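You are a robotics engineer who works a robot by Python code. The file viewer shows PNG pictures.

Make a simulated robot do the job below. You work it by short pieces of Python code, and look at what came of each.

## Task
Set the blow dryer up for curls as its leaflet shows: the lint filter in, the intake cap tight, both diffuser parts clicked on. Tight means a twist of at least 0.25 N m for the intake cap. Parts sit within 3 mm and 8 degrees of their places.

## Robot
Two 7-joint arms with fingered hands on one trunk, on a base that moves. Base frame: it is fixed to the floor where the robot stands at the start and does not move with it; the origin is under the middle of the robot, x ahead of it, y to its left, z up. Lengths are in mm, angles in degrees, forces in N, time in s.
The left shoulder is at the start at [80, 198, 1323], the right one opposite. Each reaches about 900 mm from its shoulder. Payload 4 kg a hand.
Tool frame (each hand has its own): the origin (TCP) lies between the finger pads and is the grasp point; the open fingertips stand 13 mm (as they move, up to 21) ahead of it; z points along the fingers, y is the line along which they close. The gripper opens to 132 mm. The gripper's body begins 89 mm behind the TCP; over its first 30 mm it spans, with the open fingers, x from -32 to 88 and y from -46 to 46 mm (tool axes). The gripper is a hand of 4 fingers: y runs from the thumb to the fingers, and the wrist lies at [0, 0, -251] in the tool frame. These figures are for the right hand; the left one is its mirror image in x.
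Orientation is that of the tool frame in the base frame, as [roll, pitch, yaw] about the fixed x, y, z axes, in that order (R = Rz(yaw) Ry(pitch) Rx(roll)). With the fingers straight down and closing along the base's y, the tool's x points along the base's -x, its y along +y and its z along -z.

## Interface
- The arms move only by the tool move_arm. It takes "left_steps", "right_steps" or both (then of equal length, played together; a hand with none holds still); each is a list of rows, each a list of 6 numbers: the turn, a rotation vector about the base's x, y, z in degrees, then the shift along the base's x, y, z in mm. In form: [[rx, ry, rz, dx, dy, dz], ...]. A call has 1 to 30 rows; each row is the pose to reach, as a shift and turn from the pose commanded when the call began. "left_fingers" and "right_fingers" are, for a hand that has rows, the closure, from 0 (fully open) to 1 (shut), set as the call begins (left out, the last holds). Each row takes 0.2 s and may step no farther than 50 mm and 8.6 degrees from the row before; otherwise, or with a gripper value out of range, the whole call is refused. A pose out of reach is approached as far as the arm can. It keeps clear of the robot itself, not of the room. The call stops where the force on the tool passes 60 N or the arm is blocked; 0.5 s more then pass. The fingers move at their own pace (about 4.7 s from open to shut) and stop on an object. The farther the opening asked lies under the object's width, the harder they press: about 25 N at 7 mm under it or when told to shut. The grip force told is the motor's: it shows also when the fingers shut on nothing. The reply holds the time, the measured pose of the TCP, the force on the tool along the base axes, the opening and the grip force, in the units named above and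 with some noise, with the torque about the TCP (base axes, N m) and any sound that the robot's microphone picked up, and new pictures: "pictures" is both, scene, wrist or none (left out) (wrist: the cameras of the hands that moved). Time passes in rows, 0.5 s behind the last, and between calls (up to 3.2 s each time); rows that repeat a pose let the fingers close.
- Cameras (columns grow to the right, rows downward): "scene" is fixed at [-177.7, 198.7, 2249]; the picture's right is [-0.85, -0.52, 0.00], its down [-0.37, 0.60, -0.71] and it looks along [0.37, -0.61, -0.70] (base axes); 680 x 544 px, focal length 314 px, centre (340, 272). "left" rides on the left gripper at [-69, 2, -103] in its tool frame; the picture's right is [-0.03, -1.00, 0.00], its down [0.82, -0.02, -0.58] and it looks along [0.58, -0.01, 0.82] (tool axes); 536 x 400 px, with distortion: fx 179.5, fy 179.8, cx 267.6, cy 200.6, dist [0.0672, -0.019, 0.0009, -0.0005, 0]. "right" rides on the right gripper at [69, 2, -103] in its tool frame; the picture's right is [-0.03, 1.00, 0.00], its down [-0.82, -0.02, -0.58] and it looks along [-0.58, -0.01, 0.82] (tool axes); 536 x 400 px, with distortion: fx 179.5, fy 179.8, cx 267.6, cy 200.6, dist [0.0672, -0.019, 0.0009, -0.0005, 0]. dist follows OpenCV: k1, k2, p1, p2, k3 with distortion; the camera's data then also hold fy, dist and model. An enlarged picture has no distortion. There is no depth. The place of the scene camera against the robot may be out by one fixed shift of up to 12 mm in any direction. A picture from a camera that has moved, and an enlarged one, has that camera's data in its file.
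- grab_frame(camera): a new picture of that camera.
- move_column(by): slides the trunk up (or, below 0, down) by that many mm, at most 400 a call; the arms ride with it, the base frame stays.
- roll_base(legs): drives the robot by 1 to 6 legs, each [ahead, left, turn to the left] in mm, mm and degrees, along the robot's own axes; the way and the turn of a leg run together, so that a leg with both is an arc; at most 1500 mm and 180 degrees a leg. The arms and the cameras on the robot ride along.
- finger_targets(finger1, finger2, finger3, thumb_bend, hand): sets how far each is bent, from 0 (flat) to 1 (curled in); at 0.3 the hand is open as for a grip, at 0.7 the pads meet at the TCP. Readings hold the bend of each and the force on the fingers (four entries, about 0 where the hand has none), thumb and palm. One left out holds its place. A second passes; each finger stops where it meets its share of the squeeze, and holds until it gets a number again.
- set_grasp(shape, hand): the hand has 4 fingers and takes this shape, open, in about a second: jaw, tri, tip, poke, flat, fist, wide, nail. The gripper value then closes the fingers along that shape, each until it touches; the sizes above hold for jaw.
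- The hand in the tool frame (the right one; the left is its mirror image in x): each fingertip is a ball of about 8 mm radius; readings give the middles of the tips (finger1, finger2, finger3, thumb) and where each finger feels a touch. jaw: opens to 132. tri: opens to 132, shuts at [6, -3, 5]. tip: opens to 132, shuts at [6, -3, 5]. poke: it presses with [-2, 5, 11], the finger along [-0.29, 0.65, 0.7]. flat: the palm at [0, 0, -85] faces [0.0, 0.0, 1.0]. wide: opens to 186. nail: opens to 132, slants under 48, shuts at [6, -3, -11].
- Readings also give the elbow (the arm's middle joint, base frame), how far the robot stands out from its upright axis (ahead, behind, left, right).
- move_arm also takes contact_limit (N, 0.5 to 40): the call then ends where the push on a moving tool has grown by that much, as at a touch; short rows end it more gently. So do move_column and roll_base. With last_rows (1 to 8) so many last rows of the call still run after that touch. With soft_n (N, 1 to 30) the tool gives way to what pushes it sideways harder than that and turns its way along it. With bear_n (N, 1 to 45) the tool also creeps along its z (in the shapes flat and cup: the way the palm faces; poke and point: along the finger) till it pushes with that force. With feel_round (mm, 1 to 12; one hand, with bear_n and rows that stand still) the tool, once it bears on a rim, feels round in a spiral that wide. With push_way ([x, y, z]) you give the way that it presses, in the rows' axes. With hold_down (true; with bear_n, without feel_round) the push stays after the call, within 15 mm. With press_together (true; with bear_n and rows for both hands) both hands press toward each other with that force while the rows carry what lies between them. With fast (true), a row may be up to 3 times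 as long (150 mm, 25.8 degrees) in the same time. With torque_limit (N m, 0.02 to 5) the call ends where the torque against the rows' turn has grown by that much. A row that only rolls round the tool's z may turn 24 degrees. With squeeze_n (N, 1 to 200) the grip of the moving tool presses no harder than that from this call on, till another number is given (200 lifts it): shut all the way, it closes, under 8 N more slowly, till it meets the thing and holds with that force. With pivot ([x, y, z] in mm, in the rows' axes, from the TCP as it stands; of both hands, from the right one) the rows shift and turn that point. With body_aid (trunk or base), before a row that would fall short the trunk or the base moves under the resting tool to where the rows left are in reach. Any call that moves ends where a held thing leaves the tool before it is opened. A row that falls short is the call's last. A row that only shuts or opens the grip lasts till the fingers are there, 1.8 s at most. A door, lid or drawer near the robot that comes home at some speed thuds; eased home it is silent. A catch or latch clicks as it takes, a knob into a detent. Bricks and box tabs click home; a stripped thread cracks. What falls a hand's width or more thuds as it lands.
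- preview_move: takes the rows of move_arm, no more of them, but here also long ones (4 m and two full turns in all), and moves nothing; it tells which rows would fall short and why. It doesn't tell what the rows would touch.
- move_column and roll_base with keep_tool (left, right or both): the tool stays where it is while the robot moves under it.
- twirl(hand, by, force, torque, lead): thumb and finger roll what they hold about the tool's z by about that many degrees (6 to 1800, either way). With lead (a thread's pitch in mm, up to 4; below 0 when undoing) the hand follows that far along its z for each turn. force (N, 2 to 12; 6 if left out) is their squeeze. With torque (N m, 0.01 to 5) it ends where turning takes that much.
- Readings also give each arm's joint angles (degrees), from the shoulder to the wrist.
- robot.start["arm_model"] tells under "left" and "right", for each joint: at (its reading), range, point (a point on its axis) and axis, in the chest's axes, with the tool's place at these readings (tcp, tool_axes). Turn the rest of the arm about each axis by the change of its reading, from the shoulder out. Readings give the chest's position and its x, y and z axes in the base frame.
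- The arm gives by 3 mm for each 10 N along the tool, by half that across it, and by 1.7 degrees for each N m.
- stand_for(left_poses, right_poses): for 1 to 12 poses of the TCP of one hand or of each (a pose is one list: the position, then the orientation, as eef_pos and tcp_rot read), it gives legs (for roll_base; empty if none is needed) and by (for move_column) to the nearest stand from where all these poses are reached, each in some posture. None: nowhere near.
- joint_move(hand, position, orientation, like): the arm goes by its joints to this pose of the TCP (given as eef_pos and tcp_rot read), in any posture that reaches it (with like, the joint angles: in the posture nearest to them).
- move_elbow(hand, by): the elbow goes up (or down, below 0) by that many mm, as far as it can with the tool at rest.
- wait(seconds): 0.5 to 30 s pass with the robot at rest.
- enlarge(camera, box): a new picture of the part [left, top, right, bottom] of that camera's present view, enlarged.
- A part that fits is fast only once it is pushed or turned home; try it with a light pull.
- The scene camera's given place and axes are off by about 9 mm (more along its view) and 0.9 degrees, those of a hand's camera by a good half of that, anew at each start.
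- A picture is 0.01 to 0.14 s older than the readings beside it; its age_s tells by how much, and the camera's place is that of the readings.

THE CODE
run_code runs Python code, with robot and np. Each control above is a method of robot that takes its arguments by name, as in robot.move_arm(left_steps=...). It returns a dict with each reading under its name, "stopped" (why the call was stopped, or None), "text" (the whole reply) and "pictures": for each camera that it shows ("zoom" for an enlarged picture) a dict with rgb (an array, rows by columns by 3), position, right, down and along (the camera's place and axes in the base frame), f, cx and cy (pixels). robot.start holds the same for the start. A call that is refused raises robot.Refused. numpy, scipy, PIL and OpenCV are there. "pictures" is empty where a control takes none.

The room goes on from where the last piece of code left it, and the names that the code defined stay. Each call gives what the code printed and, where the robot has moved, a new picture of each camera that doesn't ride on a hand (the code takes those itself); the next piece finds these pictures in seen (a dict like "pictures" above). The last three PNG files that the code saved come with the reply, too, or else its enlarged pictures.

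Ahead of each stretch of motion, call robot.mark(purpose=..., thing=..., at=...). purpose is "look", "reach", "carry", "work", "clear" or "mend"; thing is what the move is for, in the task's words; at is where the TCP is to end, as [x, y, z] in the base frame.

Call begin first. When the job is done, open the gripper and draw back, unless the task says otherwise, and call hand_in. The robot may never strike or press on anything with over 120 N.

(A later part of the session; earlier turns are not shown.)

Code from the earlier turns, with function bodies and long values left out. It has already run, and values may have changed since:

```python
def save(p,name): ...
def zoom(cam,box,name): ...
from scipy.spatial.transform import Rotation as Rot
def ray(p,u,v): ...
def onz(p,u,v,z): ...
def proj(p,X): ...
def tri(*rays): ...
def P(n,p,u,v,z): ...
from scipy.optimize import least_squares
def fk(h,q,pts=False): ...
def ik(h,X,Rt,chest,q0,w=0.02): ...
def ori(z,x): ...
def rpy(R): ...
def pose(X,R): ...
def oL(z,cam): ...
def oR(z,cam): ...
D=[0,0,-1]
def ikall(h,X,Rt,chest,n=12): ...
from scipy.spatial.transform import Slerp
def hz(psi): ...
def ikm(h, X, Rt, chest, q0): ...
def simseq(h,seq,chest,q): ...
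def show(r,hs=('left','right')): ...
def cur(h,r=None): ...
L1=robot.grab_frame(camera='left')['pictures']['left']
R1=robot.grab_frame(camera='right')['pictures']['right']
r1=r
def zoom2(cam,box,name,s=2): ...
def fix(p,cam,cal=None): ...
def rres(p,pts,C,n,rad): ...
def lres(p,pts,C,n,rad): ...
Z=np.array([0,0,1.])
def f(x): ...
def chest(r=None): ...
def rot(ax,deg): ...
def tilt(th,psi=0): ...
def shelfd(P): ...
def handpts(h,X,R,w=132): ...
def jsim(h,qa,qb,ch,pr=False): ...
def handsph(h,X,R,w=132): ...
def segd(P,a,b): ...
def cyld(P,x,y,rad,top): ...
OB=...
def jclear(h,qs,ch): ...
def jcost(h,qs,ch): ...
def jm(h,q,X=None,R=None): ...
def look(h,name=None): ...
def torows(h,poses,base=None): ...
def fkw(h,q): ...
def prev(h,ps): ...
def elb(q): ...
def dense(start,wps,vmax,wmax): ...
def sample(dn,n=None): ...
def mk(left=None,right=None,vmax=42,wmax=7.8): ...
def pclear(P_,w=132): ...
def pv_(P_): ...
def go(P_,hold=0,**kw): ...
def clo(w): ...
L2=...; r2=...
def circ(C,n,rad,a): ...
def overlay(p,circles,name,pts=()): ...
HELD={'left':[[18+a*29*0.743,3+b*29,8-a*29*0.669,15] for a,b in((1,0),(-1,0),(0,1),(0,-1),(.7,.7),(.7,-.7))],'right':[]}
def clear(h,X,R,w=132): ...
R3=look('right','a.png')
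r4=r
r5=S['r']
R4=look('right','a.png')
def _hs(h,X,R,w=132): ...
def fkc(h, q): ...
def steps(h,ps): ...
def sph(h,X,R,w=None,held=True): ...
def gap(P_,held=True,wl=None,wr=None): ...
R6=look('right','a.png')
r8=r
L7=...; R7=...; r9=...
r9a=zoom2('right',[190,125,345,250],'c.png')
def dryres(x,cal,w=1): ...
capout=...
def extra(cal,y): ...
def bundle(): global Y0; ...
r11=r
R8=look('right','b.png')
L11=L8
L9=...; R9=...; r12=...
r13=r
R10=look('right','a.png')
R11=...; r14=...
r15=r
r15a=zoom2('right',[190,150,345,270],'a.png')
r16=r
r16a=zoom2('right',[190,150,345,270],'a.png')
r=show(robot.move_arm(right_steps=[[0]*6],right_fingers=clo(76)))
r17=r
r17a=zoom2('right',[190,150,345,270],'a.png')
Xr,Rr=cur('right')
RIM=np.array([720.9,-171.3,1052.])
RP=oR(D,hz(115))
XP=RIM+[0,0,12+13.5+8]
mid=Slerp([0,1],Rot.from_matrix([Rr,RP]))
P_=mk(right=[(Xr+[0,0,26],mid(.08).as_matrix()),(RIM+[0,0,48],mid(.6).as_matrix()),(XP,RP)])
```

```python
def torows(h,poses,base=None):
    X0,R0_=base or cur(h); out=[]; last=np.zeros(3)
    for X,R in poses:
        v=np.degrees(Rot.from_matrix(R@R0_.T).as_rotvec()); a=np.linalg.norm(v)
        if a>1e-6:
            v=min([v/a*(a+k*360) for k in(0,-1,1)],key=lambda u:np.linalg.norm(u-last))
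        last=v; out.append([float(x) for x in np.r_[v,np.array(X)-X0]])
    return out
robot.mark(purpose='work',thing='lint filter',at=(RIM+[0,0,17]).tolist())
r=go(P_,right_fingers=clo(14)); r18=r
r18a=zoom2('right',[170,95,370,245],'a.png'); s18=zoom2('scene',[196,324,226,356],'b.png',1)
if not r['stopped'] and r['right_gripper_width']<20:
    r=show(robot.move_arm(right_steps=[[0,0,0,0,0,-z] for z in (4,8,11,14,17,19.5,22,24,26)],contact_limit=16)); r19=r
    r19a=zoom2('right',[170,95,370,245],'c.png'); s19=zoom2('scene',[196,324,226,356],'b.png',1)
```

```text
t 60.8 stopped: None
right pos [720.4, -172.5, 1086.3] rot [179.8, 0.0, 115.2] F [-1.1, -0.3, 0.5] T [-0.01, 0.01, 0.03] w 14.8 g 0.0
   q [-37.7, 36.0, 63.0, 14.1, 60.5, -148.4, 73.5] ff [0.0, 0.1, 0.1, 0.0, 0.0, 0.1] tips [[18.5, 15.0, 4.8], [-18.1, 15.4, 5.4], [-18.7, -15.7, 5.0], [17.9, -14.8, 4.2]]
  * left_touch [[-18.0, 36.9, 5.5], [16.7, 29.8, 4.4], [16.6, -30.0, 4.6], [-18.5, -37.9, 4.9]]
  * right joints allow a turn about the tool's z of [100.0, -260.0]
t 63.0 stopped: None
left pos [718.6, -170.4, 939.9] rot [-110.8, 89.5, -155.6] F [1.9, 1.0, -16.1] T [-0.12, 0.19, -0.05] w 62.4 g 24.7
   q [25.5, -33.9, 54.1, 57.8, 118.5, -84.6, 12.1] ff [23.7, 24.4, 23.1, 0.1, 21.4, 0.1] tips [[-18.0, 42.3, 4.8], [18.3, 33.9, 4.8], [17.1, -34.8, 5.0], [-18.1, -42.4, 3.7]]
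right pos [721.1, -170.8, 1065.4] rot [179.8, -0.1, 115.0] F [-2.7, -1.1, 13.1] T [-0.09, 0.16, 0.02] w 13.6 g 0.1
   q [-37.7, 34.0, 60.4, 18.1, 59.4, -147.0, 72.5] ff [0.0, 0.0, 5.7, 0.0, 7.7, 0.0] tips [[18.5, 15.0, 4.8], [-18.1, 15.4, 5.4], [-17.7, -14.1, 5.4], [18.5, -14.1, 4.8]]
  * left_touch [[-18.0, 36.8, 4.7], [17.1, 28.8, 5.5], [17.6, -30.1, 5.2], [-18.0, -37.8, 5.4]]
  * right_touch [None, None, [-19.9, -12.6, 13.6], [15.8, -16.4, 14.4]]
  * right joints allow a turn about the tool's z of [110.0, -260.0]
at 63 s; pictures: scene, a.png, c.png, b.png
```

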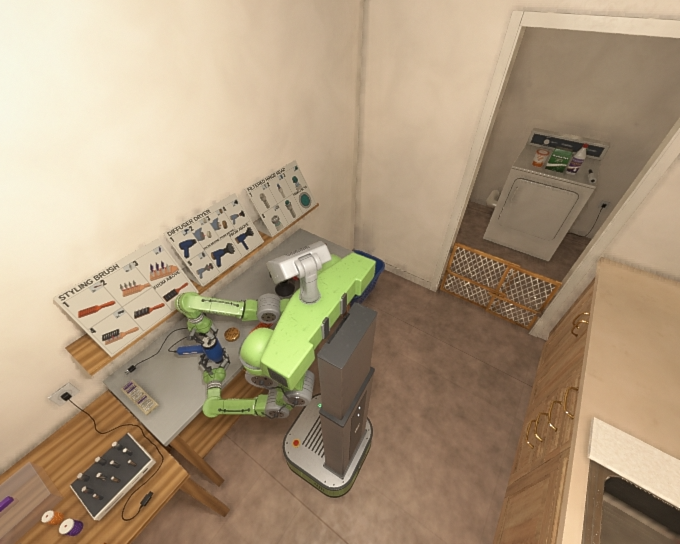

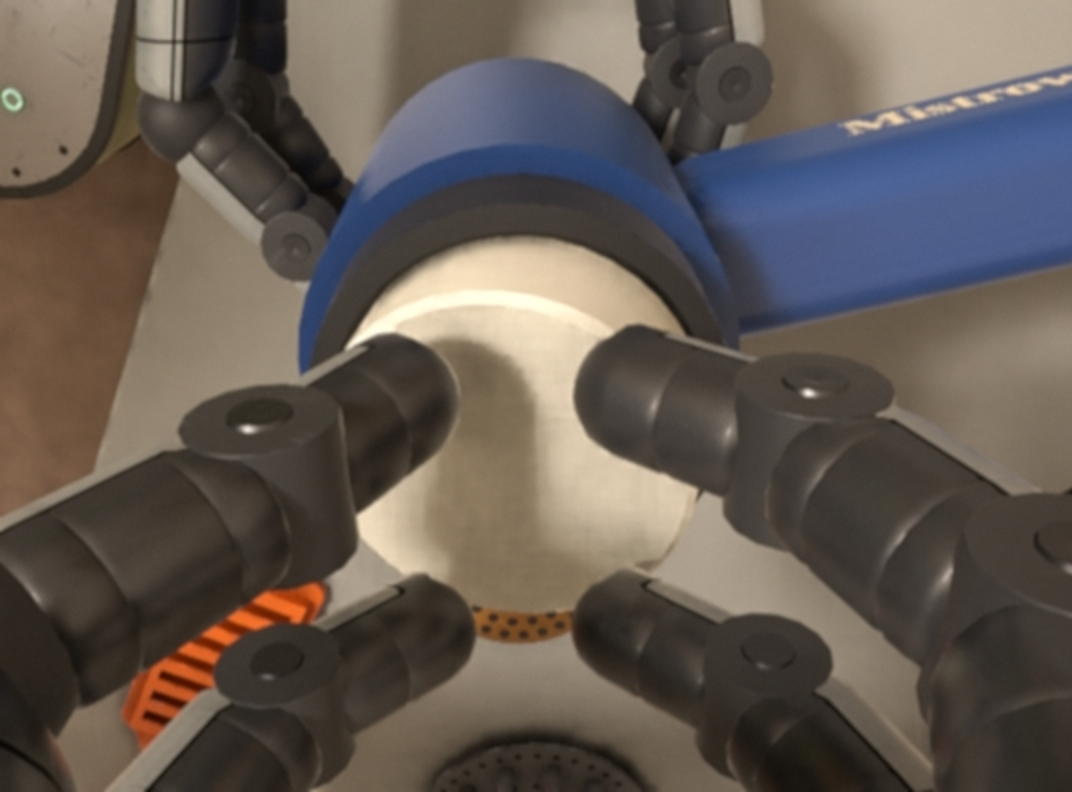

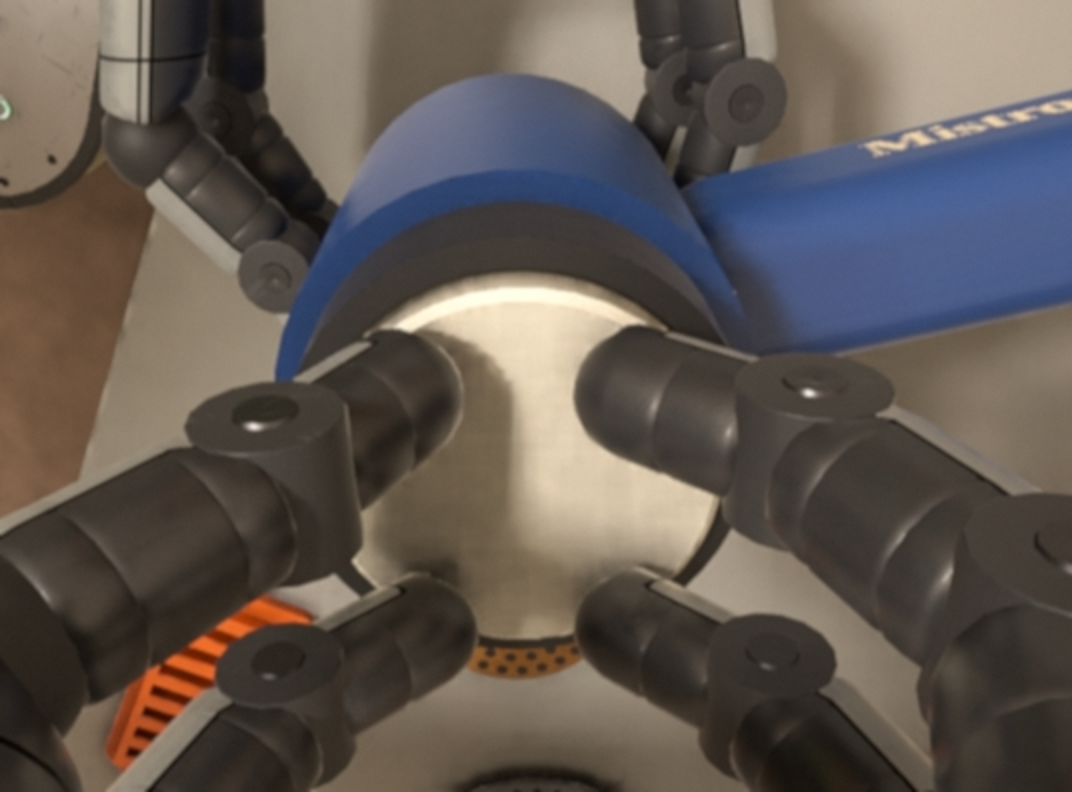

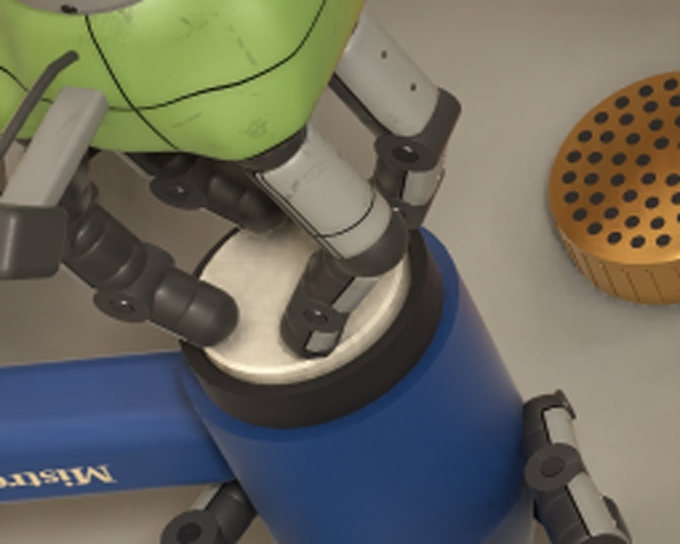

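```python
Xr,Rr=cur('right'); Kc=np.array([785.4,-318.9,0])
P_=mk(right=[(Xr+[0,0,22],oR(D,hz(125))),([760,-260,1075],oR(D,hz(175))),(Kc+[0,0,990],oR(D,hz(235))),(Kc+[0,0,905],oR(D,hz(298)))],wmax=8.3)
t=pv_(P_); pc_=pclear(P_,84); g_=gap(P_,wr=84); print(pc_,g_,t,steps('right',P_['right']))
if 'short' not in t and min(g_[3:])>12:
    robot.mark(purpose='reach',thing='intake cap',at=(Kc+[0,0,870]).tolist())
    r=go(P_,right_fingers=clo(84)); r20=r
    r20a=zoom2('right',[185,110,350,235],None); s20=zoom2('scene',[198,328,222,354],'b.png',2); L10=look('left','c.png')
    overlay(fix(r20a,'right'),[(Kc+[0,0,874],Z,38.3)],'a.png',[Kc+[0,0,874.3]])
```

```text
{'right': (24, {'shelf': 68, 'table': 41, 'cap': 20})} [30, 38, 36, 30, 24, 20, 21, 25, 28, 33, 40, 43, 43, 46, 50, 55, 60, 66, 75, 82, 79, 76, 76, 76] every row is in reach (np.float64(21.187706633168446), np.float64(8.12715268561171))
t 68.3 stopped: None
right pos [786.9, -319.9, 898.2] rot [180.0, 0.3, -61.9] F [-0.5, 0.0, -0.3] T [0.01, 0.02, -0.04] w 84.1 g 0.1
   q [-20.7, 27.0, 27.8, 49.9, 48.7, -132.3, -138.2] ff [0.0, 0.1, 0.1, 0.0, 0.0, 0.0] tips [[17.8, 50.4, 5.7], [-18.1, 50.1, 5.2], [-18.6, -49.6, 6.7], [18.3, -49.8, 4.5]]
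  * left_touch [[-17.4, 37.7, 4.4], [17.7, 28.5, 4.8], [17.0, -29.3, 5.6], [-18.6, -38.5, 4.8]]
  * right joints allow a turn about the tool's z of [320.0, -30.0]
at 68 s; pictures: scene, b.png, c.png, a.png
```

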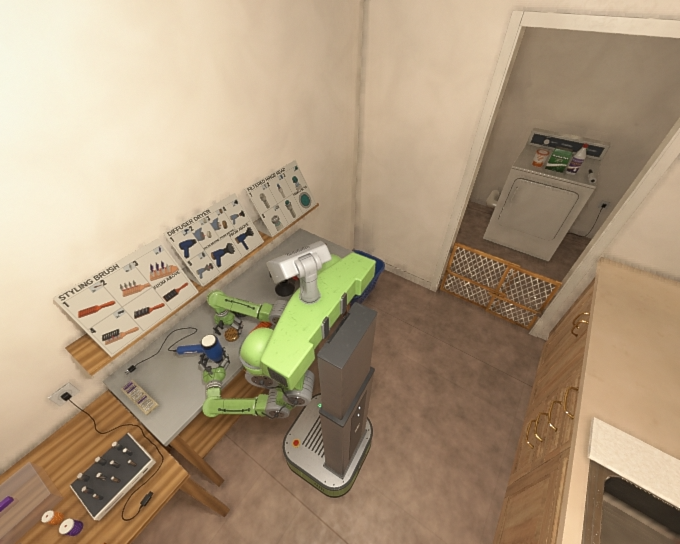

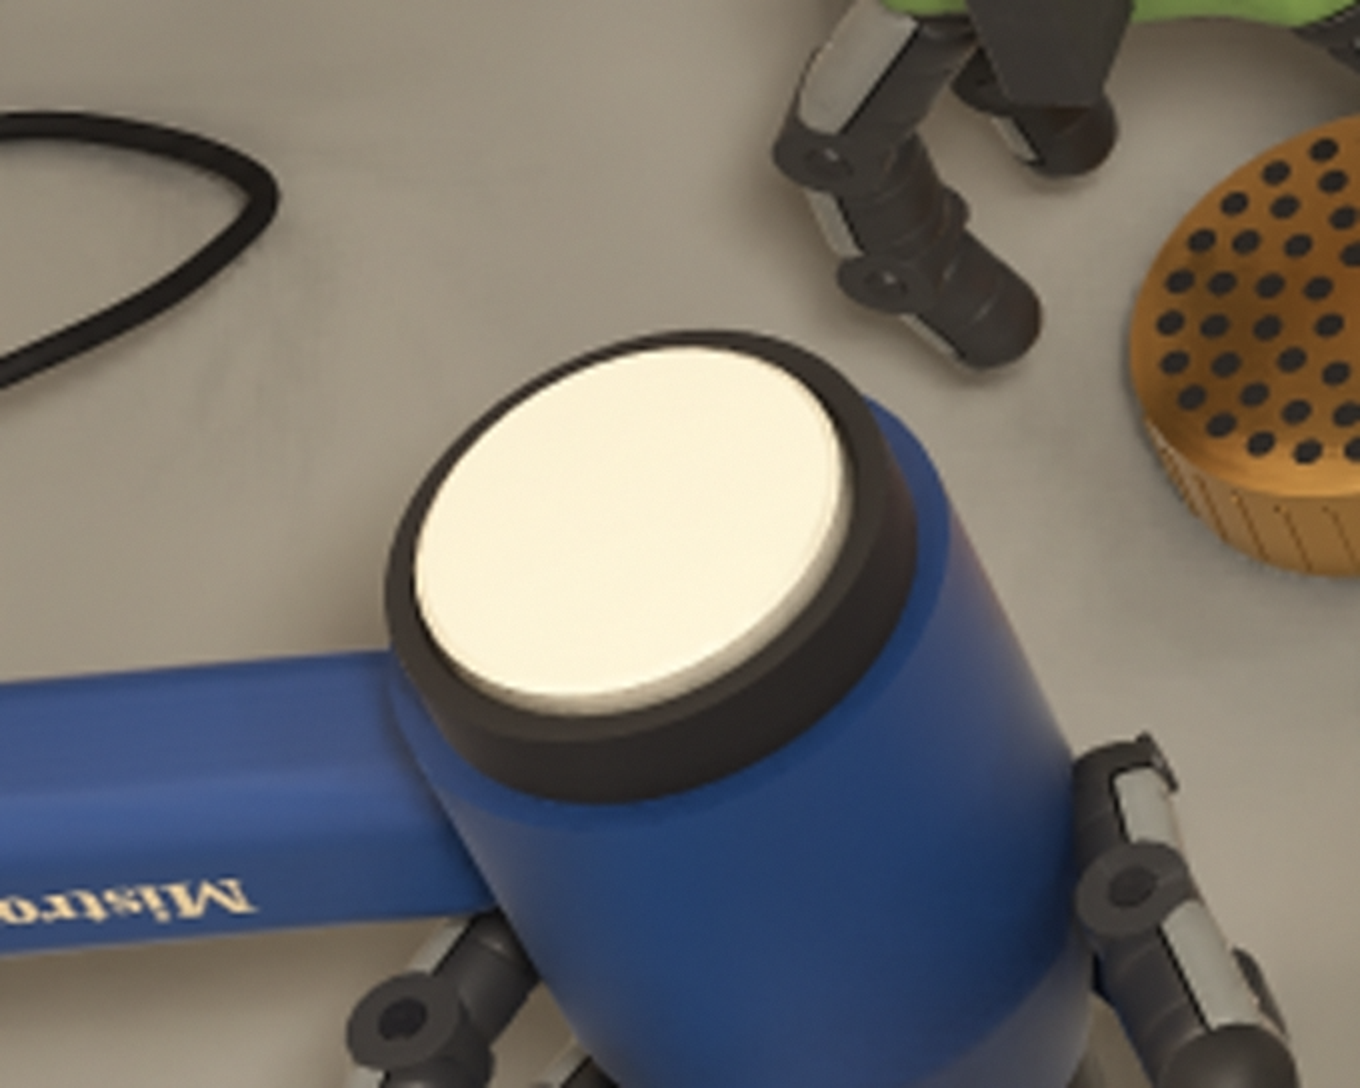

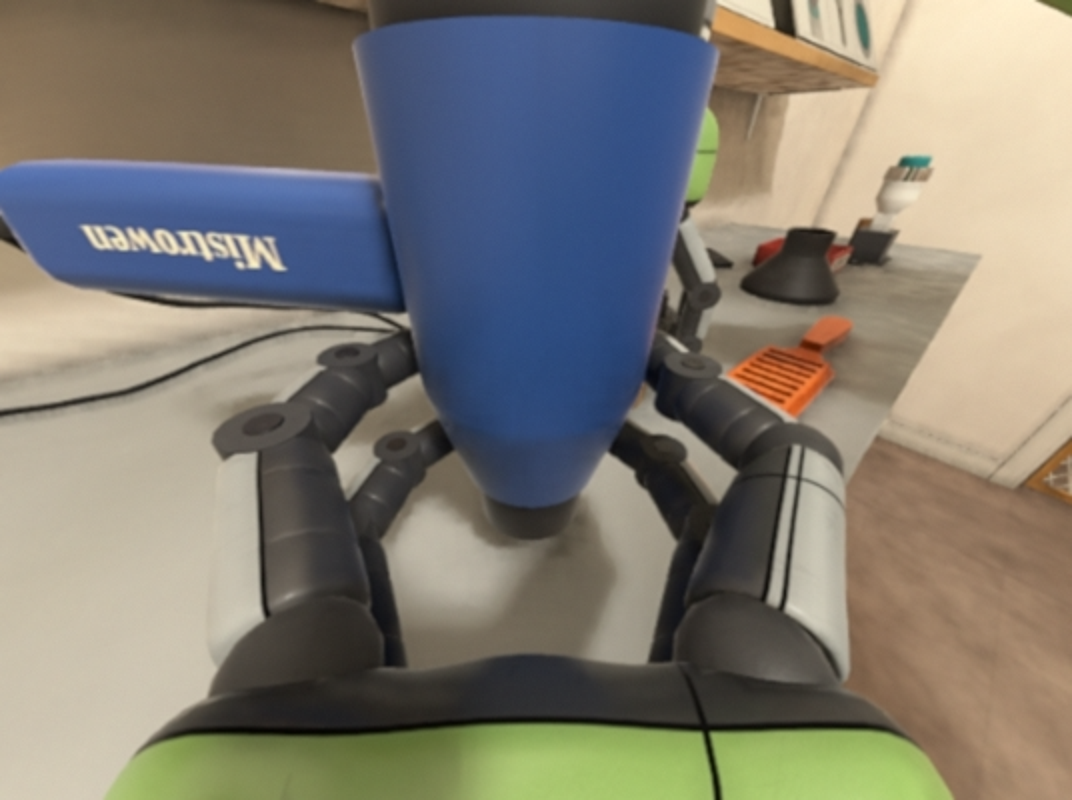

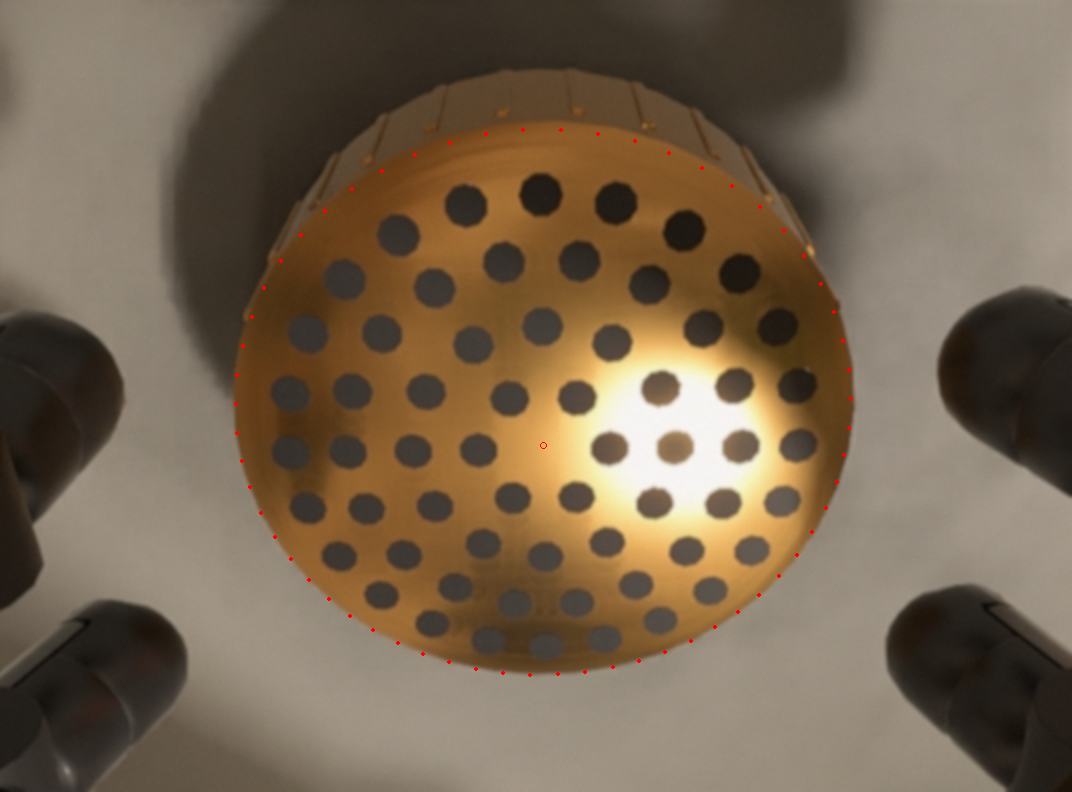

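```python
def camRt(p): return np.stack([p['right'],p['down'],p['along']],1)
NOM={}
for h,lst in (('right',[(R1,r1),(R3,r4),(R4,r5),(R6,r8),(R7,r9),(R8,r11),(R9,r12),(R10,r13),(R11,r14),(r15a,r15),(r16a,r16),(r17a,r17),(r18a,r18),(r20a,r20)]),('left',[(L1,r1),(L2,r2),(L7,r9),(L11,r11),(L9,r12),(L10,r20)])):
    ts=np.array([cur(h,rr)[1].T@(p['position']-cur(h,rr)[0]) for p,rr in lst]); Rs=Rot.from_matrix([cur(h,rr)[1].T@camRt(p) for p,rr in lst])
    NOM[h]=(np.array([69 if h=='right' else -69,2,-103.]),Rs.mean().as_matrix()); print(h,ts.mean(0),ts.std(0))
def intool(p,h):
    q=dict(p); q['position']=NOM[h][0]; q['right'],q['down'],q['along']=NOM[h][1].T; return fix(q,h)
def fitc(p,pts,n,rad,c0):
    s=least_squares(lambda x:rres(p,pts,x,np.array(n,float),rad),np.array(c0,float)); return s.x
print('ref',fitc(intool(r9a,'right'),capout,Z,38.3,[0,0,-5]))
c=fitc(intool(r20a,'right'),[(234,410),(265,280),(380,166),(545,120),(700,160),(815,268),(854,400),(815,530),(700,634),(545,674),(390,636),(272,536)],Z,38.3,[0,0,24]); print(c)
Xr,Rr=cur('right'); d=Rr@(c-[0,0,-4.0]); print(d)
P_=mk(right=[(Xr+d,Rr)],vmax=16)
r=go(P_,right_fingers=clo(76))
r=show(robot.move_arm(right_steps=[[0]*6],right_fingers=clo(48)),('right',)); r21=r
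r21a=zoom2('right',[190,125,345,250],'a.png')
```

```text
right [  69.7    1.9 -103.3] [1.1 0.9 0.8]
left [ -69.7    2.  -103.4] [0.6 0.4 0.7]
ref [-1.2  0.2 -3.8]
[ 0.8  0.7 24.9]
[ -0.3  -0.9 -28.9]
t 69.5 stopped: None
right pos [786.1, -321.8, 869.5] rot [180.0, 0.3, -62.0] F [-0.1, 0.4, -0.9] T [-0.01, -0.02, -0.02] w 76.9 g 0.0
   q [-20.5, 27.2, 24.0, 50.1, 44.9, -126.4, -142.2] ff [0.1, 0.1, 0.1, 0.1, 0.0, 0.1] tips [[18.4, 46.4, 5.3], [-18.4, 45.7, 4.8], [-17.4, -46.5, 4.6], [18.2, -45.6, 5.6]]
  * left_touch [[-17.7, 36.8, 5.1], [16.9, 29.3, 4.8], [15.9, -30.0, 4.3], [-19.2, -37.9, 5.4]]
  * right joints allow a turn about the tool's z of [320.0, -30.0]
t 70.7 stopped: None
right pos [785.8, -321.7, 869.8] rot [180.0, 0.3, -62.0] F [-1.0, 0.3, 0.3] T [-0.02, 0.02, -0.01] w 60.2 g 25.5
   q [-20.5, 27.1, 24.0, 50.1, 44.9, -126.4, -142.2] ff [21.3, 23.1, 20.1, 0.0, 22.6, 0.1] tips [[18.0, 38.1, 5.1], [-17.8, 37.3, 5.4], [-18.3, -39.0, 4.4], [19.9, -38.6, 5.4]]
  * left_mean force [-0.12, -0.09, -4.23]
  * left_touch [[-17.6, 36.7, 4.5], [16.8, 28.6, 4.8], [16.7, -29.7, 5.0], [-19.3, -38.2, 4.8]]
  * right_mean force [0.09, 0.2, 0.43]
  * right_touch [[16.6, 34.6, 5.2], [-17.2, 34.1, 5.2], [-16.4, -34.1, 4.9], [17.5, -32.9, 4.3]]
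  * right joints allow a turn about the tool's z of [320.0, -30.0]
at 71 s; pictures: scene, a.png
```

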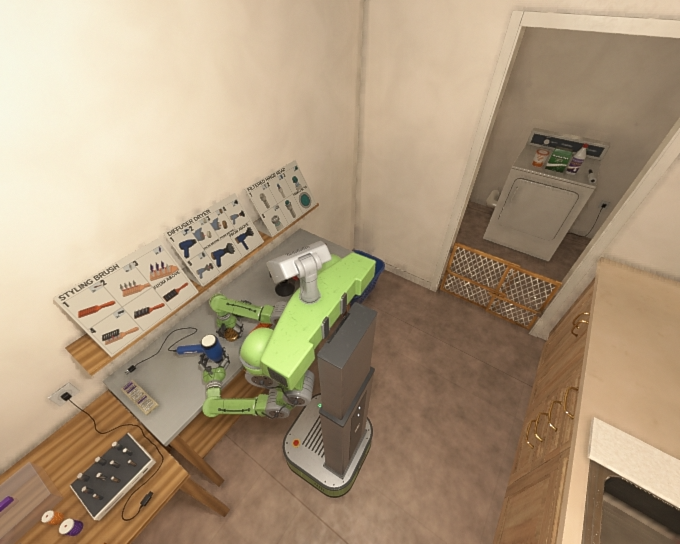

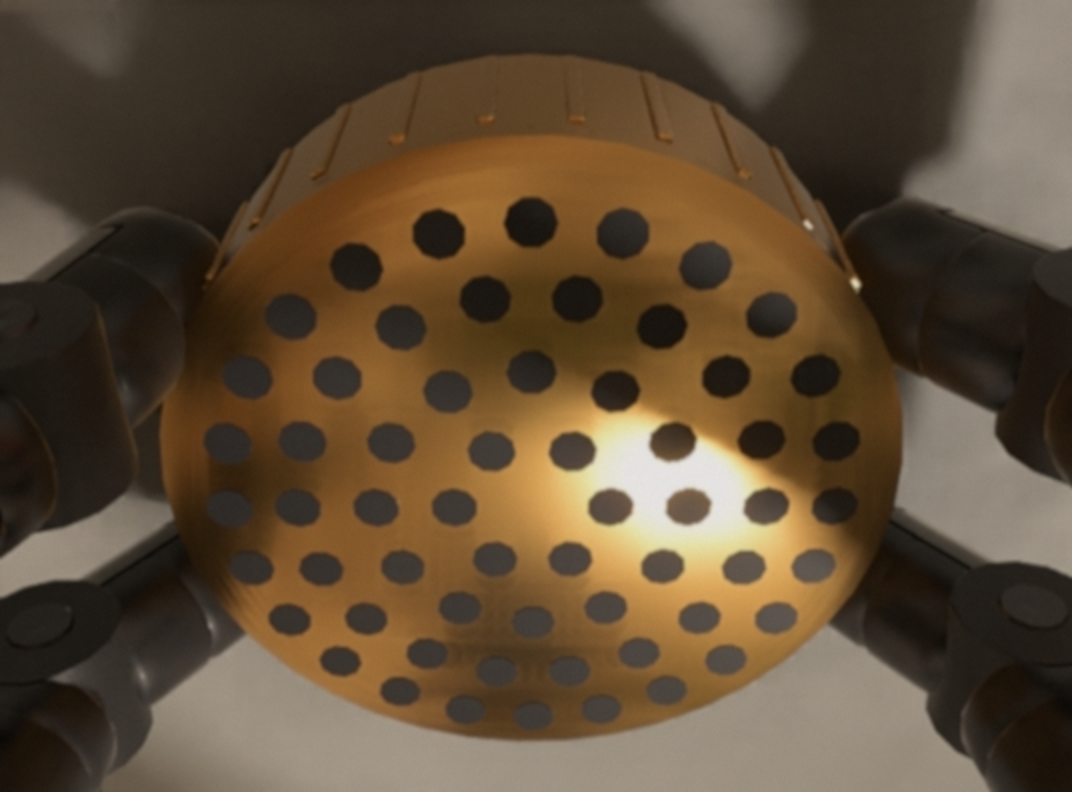

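```python
HELD['right']=[[28*np.cos(a),28*np.sin(a),7,13] for a in np.arange(0,6.28,.785)]
Xr,Rr=cur('right'); RS=rot(Z,44)@Rr; RIM=np.array([720.6,-171.3,1052.])
P_=mk(right=[(Xr+[-3,8,110],rot(Z,14)@Rr),([762,-268,1080],rot(Z,30)@Rr),([735,-205,1092],rot(Z,40)@Rr),(RIM+[0,0,32],RS)],vmax=36)
t=pv_(P_); pc_=pclear(P_); g_=gap(P_); print(pc_,g_,t)
if 'short' not in t:
    robot.mark(purpose='carry',thing='intake cap',at=(RIM+[0,0,8]).tolist())
    r=go(P_); r22=r
    r22a=zoom2('right',[170,95,370,245],'a.png'); s22=zoom2('scene',[196,324,226,356],'b.png',2)
```

```text
{'right': (11, {'shelf': 46, 'table': 16, 'cap': -8})} [78, 77, 81, 77, 67, 56, 45, 27, 17, 14, 14] every row is in reach
t 73.4 stopped: None
right pos [719.3, -170.9, 1086.1] rot [180.0, 0.1, -17.9] F [-0.2, -0.1, -1.0] T [-0.06, 0.0, -0.01] w 60.2 g 25.2
   q [-37.9, 35.9, 54.0, 27.7, 72.4, -161.9, -141.3] ff [21.2, 23.6, 20.3, 0.1, 23.1, 0.1] tips [[18.0, 38.1, 5.1], [-17.8, 37.3, 5.4], [-18.0, -37.7, 5.1], [19.9, -38.6, 5.4]]
  * left_touch [[-17.6, 37.1, 4.8], [16.9, 29.1, 4.8], [16.9, -29.8, 5.2], [-19.1, -37.4, 5.1]]
  * right_touch [[15.8, 34.0, 5.1], [-17.6, 34.4, 5.3], [-15.8, -33.3, 5.4], [17.0, -32.5, 5.4]]
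  * right joints allow a turn about the tool's z of [330.0, -30.0]
at 73 s; pictures: scene, a.png, b.png
```

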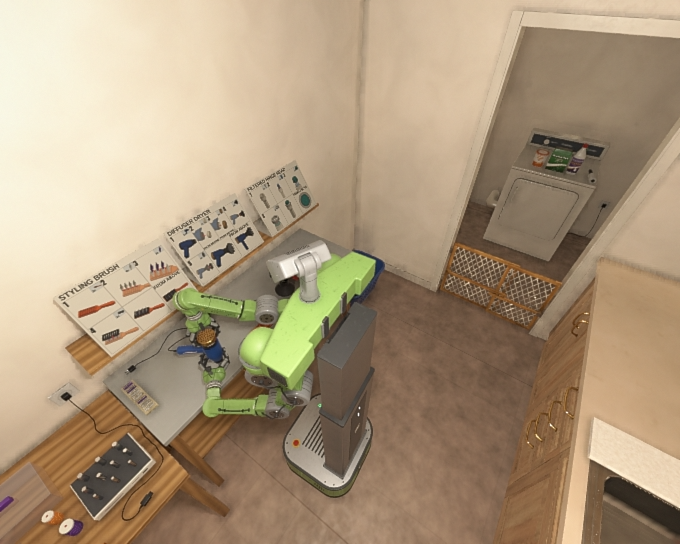

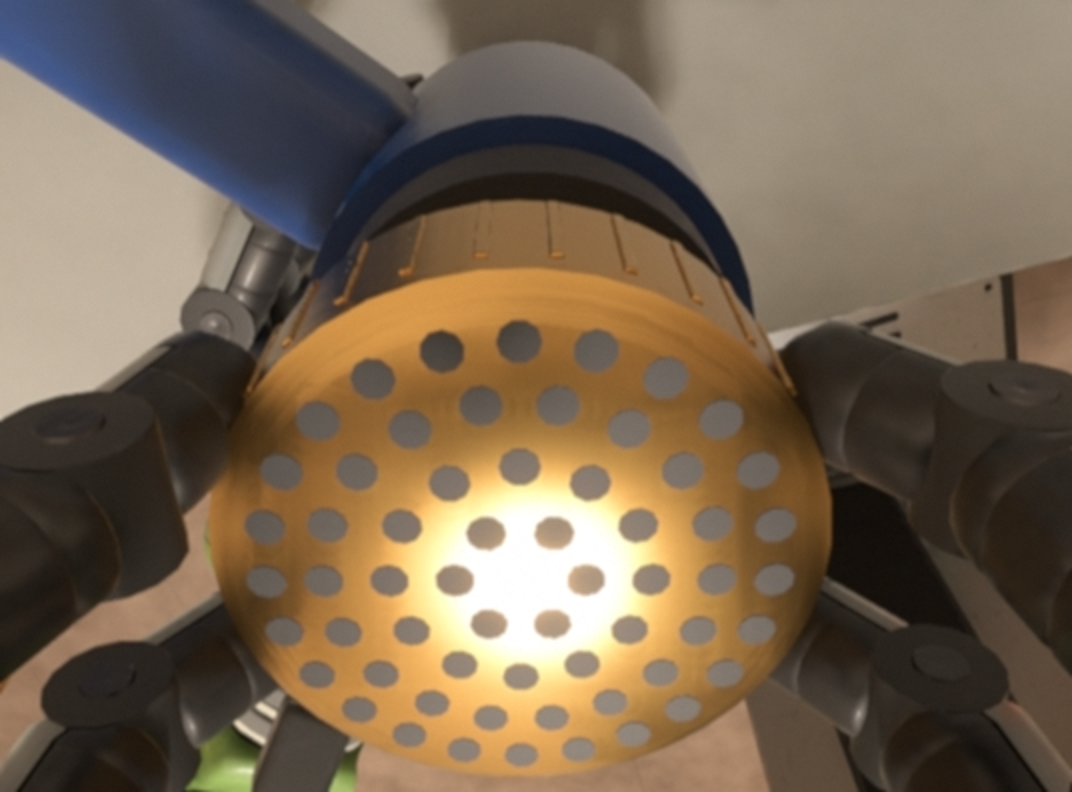

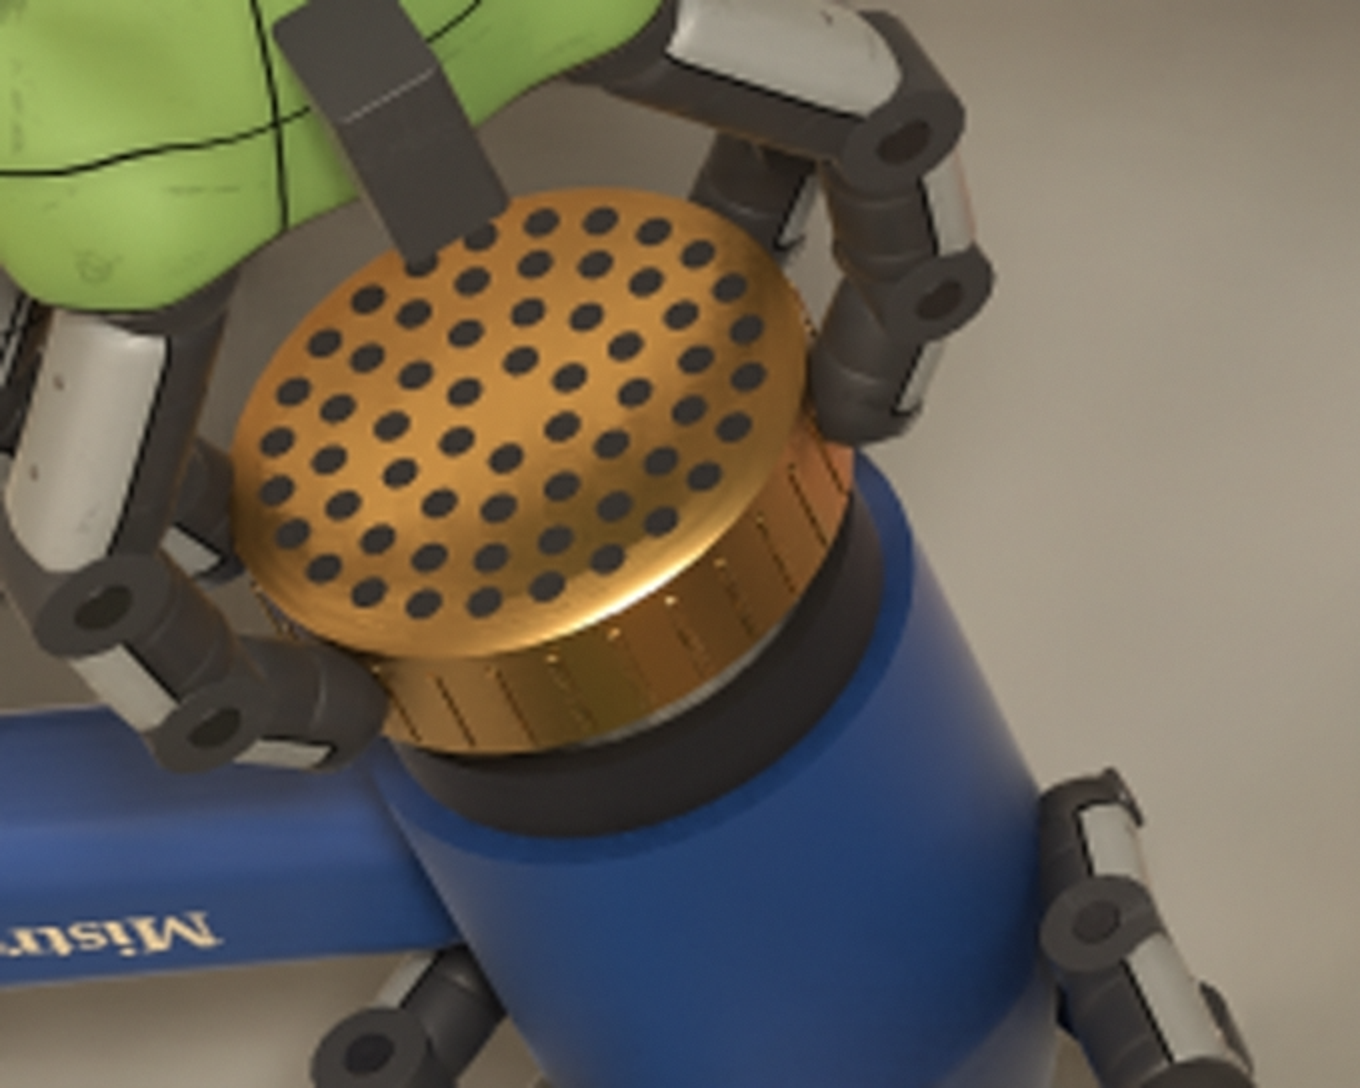

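```python
OB.pop('cap',None)
Xr,Rr=cur('right'); pr=fix(r22a,'right'); ps_=fix(s22,'scene')
def f(x):
    A=x[0:3];B=x[3:6];d=x[6:9];rc,hh,rcol,Rb=x[9:13]   # cap rim centre per camera, offset to dryer rim
    res=rres(pr,[(210,535),(250,400),(370,302),(522,268),(675,303),(795,402),(832,535),(770,680),(650,753),(520,775),(390,753),(275,683)],A+Z*hh,Z,rc-.2)+rres(pr,[(362,241),(430,212),(520,199),(615,213),(680,243)],A,Z,rc)
    res+=rres(pr,[(430,194),(525,172),(620,192),(680,235)],A+d,Z,rcol)+rres(pr,[(420,176),(527,144),(630,175)],A+d-Z*15.8,Z,rcol)+rres(pr,[(325,240),(385,164),(460,125),(530,115),(610,130),(690,183),(745,265)],A+d-Z*15.8,Z,Rb)
    res+=rres(ps_,[(231,480),(270,367),(370,260),(590,187),(740,228),(808,360),(745,510),(600,622),(450,657),(310,622)],B+Z*hh,Z,rc-.2)+rres(ps_,[(410,742),(500,755),(620,730),(730,662),(820,560),(852,480)],B,Z,rc)
    res+=rres(ps_,[(440,797),(560,837),(690,806),(800,722),(878,590)],B+d-Z*15.8,Z,rcol)+rres(ps_,[(440,828),(560,863),(700,830),(830,730),(912,560),(885,478)],B+d-Z*15.8,Z,Rb)
    return np.r_[res,(A-(Xr-Z*19.5))*.2,(B-(Xr-Z*19.5))*.05,(rc-38.4)*2]
s=least_squares(f,np.r_[Xr-Z*19.5,Xr-Z*19.5,0,0,-14,38.4,23.5,34,38]); print(s.x,np.std(s.fun)); dcap=s.x[6:9]
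```

```text
[ 719.7 -168.6 1068.   724.4 -169.9 1063.3    3.    -2.   -17.    38.3
   23.4   33.5   37.8] 0.32921735926358264
at 73 s; pictures: none, as the robot has not moved
```

```python
r=show(robot.move_arm(right_steps=[[0,0,0,2.0,-1.3,-4]]+[[0,0,0,2.8,-1.8,-z] for z in (9,13,16,19,22,25,28,31)],contact_limit=5)); r23=r
r23a=zoom2('right',[170,95,370,245],'a.png'); s23=zoom2('scene',[196,324,226,356],'b.png',2); L12=look('left','c.png')
```

```text
t 75.7 stopped: None
left pos [720.1, -170.8, 942.1] rot [-148.7, 89.8, 166.5] F [1.1, 0.2, -8.7] T [0.01, 0.12, 0.0] w 62.7 g 25.0
   q [25.4, -31.7, 49.2, 61.2, 118.2, -84.4, 12.5] ff [22.7, 23.3, 22.9, 0.1, 22.1, 0.0] tips [[-18.0, 42.3, 4.8], [18.0, 34.3, 5.0], [17.1, -34.8, 5.0], [-19.3, -43.1, 5.0]]
right pos [721.1, -173.4, 1056.1] rot [180.0, 0.4, -18.0] F [-2.2, -0.6, 3.2] T [0.01, 0.14, -0.02] w 59.7 g 24.9
   q [-37.4, 33.3, 52.5, 28.9, 64.5, -152.9, -149.8] ff [21.5, 24.6, 21.8, 0.0, 23.1, 0.0] tips [[18.0, 38.1, 5.1], [-17.8, 37.3, 5.4], [-18.0, -37.7, 5.1], [19.9, -38.6, 5.4]]
  * left_touch [[-18.4, 36.8, 5.4], [16.2, 29.6, 5.3], [16.5, -30.4, 4.7], [-19.2, -37.6, 5.4]]
  * right_touch [[15.7, 33.9, 4.8], [-16.8, 34.7, 5.1], [-15.7, -34.0, 6.0], [17.7, -32.9, 5.8]]
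  * right joints allow a turn about the tool's z of [330.0, -30.0]
at 76 s; pictures: scene, a.png, b.png, c.png
```

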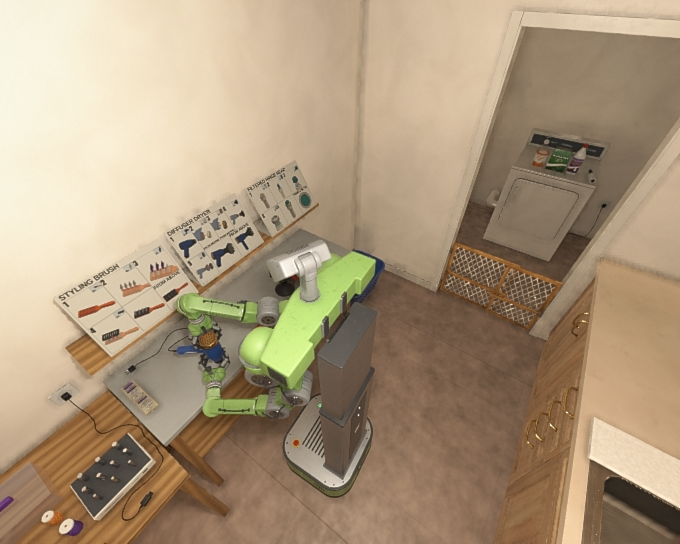

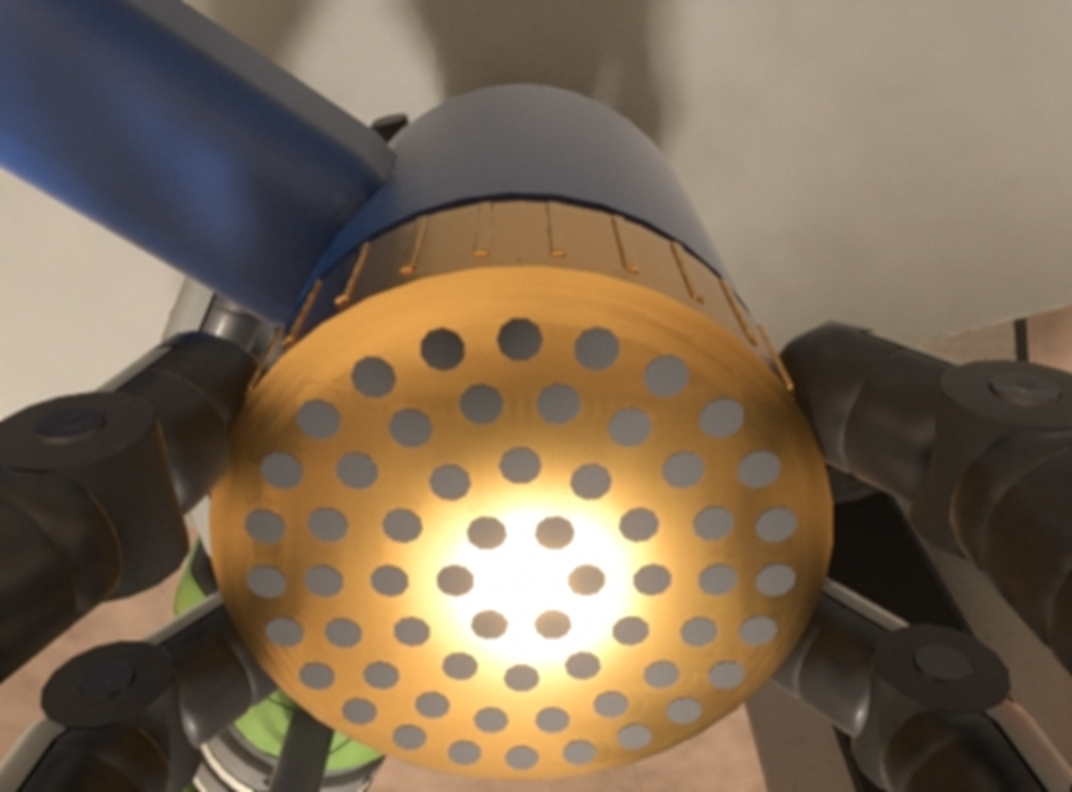

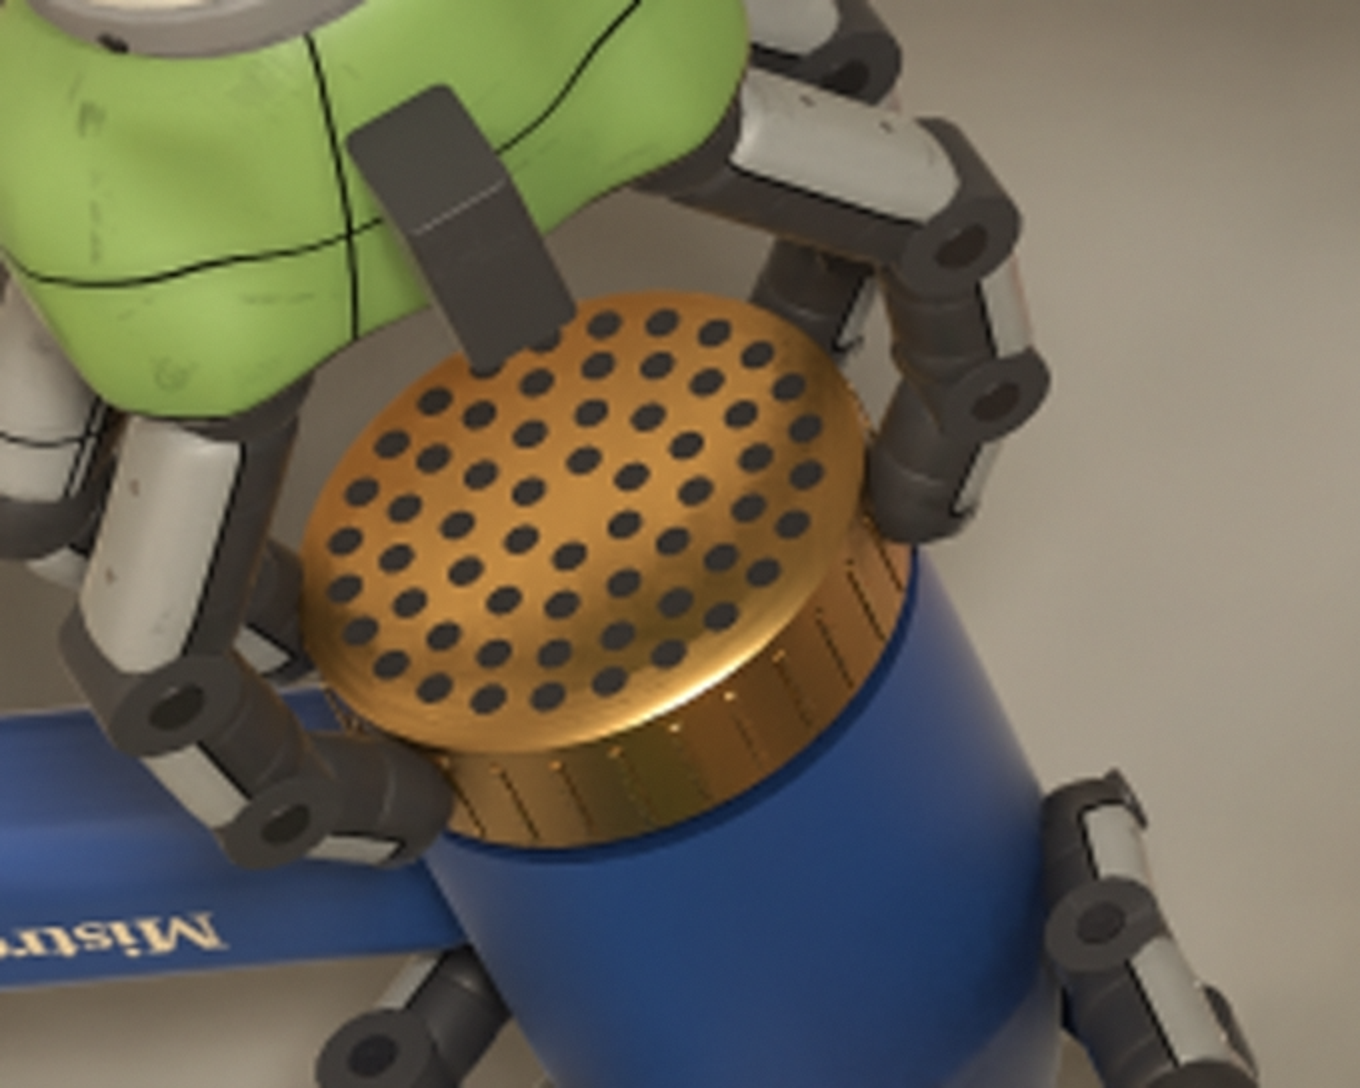

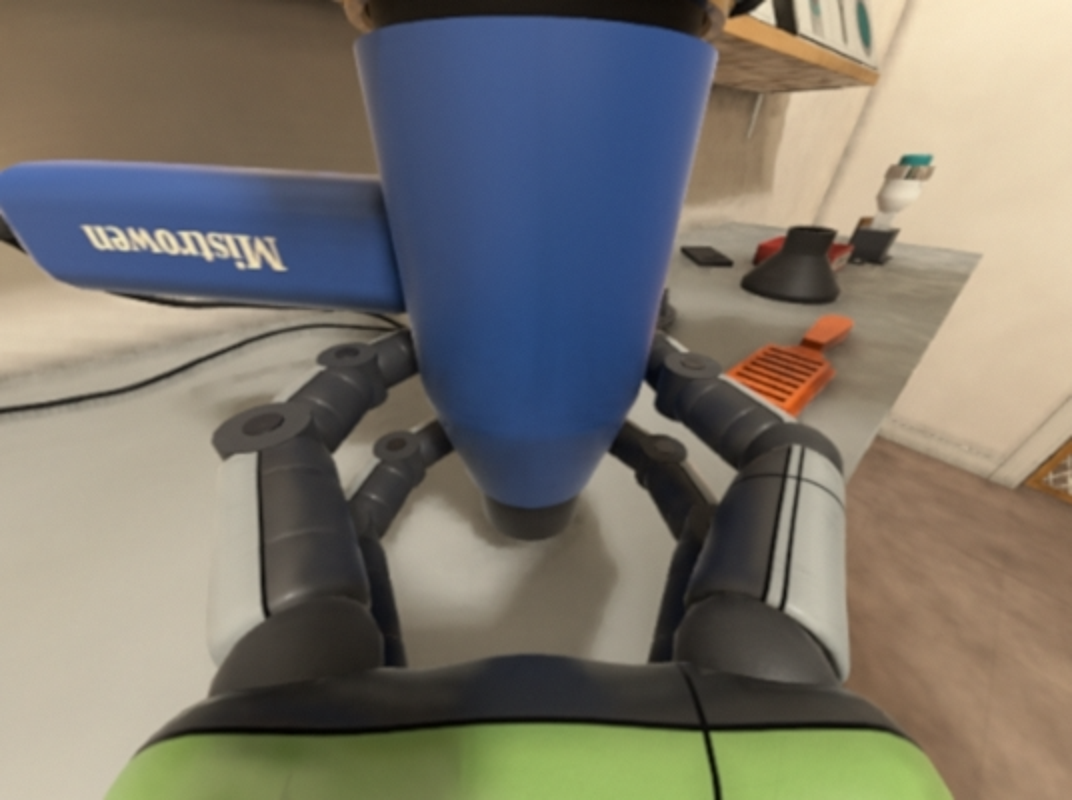

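```python
robot.mark(purpose='work',thing='intake cap',at=(cur('right')[0]-[0,0,3]).tolist())
ang=np.cumsum([6,12]+[16]*11+[13,10,8,6]+[5]*13); print(ang[-1])
r=robot.move_arm(right_steps=[[0,0,-float(a),-0.6,0,0] for a in ang],bear_n=5,torque_limit=0.2); show(r); print(r['text'][-900:]); r24=r
s24=zoom2('scene',[196,324,226,356],'b.png',1); l24=zoom2('left',[150,0,390,100],'c.png')
```

```text
296
t 82.3 stopped: None
left pos [720.2, -170.7, 942.5] rot [-123.1, 89.9, -168.0] F [2.1, 0.9, -9.1] T [-0.07, 0.12, -0.07] w 62.7 g 24.8
   q [25.5, -31.6, 49.2, 61.2, 118.3, -84.6, 12.6] ff [22.8, 23.5, 23.1, 0.0, 22.0, 0.0] tips [[-18.0, 42.3, 4.8], [18.0, 34.3, 5.0], [17.1, -34.8, 5.0], [-19.3, -43.1, 5.0]]
right pos [722.1, -172.4, 1053.0] rot [-179.7, 0.4, 46.2] F [-1.6, -0.1, 4.3] T [0.01, 0.08, 0.06] w 59.9 g 25.1
   q [-37.4, 35.0, 68.2, 0.9, 48.4, -131.7, 129.9] ff [21.7, 24.4, 22.4, 0.0, 23.6, 0.0] tips [[18.0, 38.1, 5.1], [-17.8, 37.3, 5.4], [-18.0, -37.7, 5.1], [19.9, -38.6, 5.4]]
  * left_touch [[-18.9, 37.2, 5.5], [16.5, 29.1, 5.3], [16.9, -30.0, 5.3], [-18.9, -37.9, 5.7]]
  * right_touch [[16.3, 34.4, 5.2], [-17.4, 34.5, 5.0], [-16.0, -34.0, 4.6], [16.5, -32.4, 4.7]]
  * right joints allow a turn about the tool's z of [40.0, -320.0]
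 [722.1, -172.4, 1053.0]
right_tcp_rot: [-179.7, 0.4, 46.2]
right_ft_force: [-1.6, -0.1, 4.3]
right_torque: [0.01, 0.08, 0.06]
right_gripper_width: 59.9
right_grasp_force: 25.1
right_shape: jaw
right_bend: [0.52, 0.52, 0.52, 0.51]
right_finger forces: [21.7, 24.4, 22.4, 0.0, 23.6, 0.0]
right_fingertips: [[18.0, 38.1, 5.1], [-17.8, 37.3, 5.4], [-18.0, -37.7, 5.1], [19.9, -38.6, 5.4]]
right_touch: [[16.3, 34.4, 5.2], [-17.4, 34.5, 5.0], [-16.0, -34.0, 4.6], [16.5, -32.4, 4.7]]
right_joint angles: [-37.4, 35.0, 68.2, 0.9, 48.4, -131.7, 129.9]
right_elbow: [479.1, -361.2, 1263.1]
right joints allow a turn about the tool's z of: [40.0, -320.0]
trunk travel left (down, up): [-738.0, 102.0]
robot x, y, heading: [198.9, -316.6, 0.7]
stands out: [599.0, 275.0, 385.0, 291.0]
chest position: [204.2, -317.8, 1330.1]
chest axes: [[1.0, 0.0085, -0.0025], [-0.0085, 1.0, -0.0013], [0.0025, 0.0013, 1.0]]
at 82 s; pictures: scene, b.png, c.png
```

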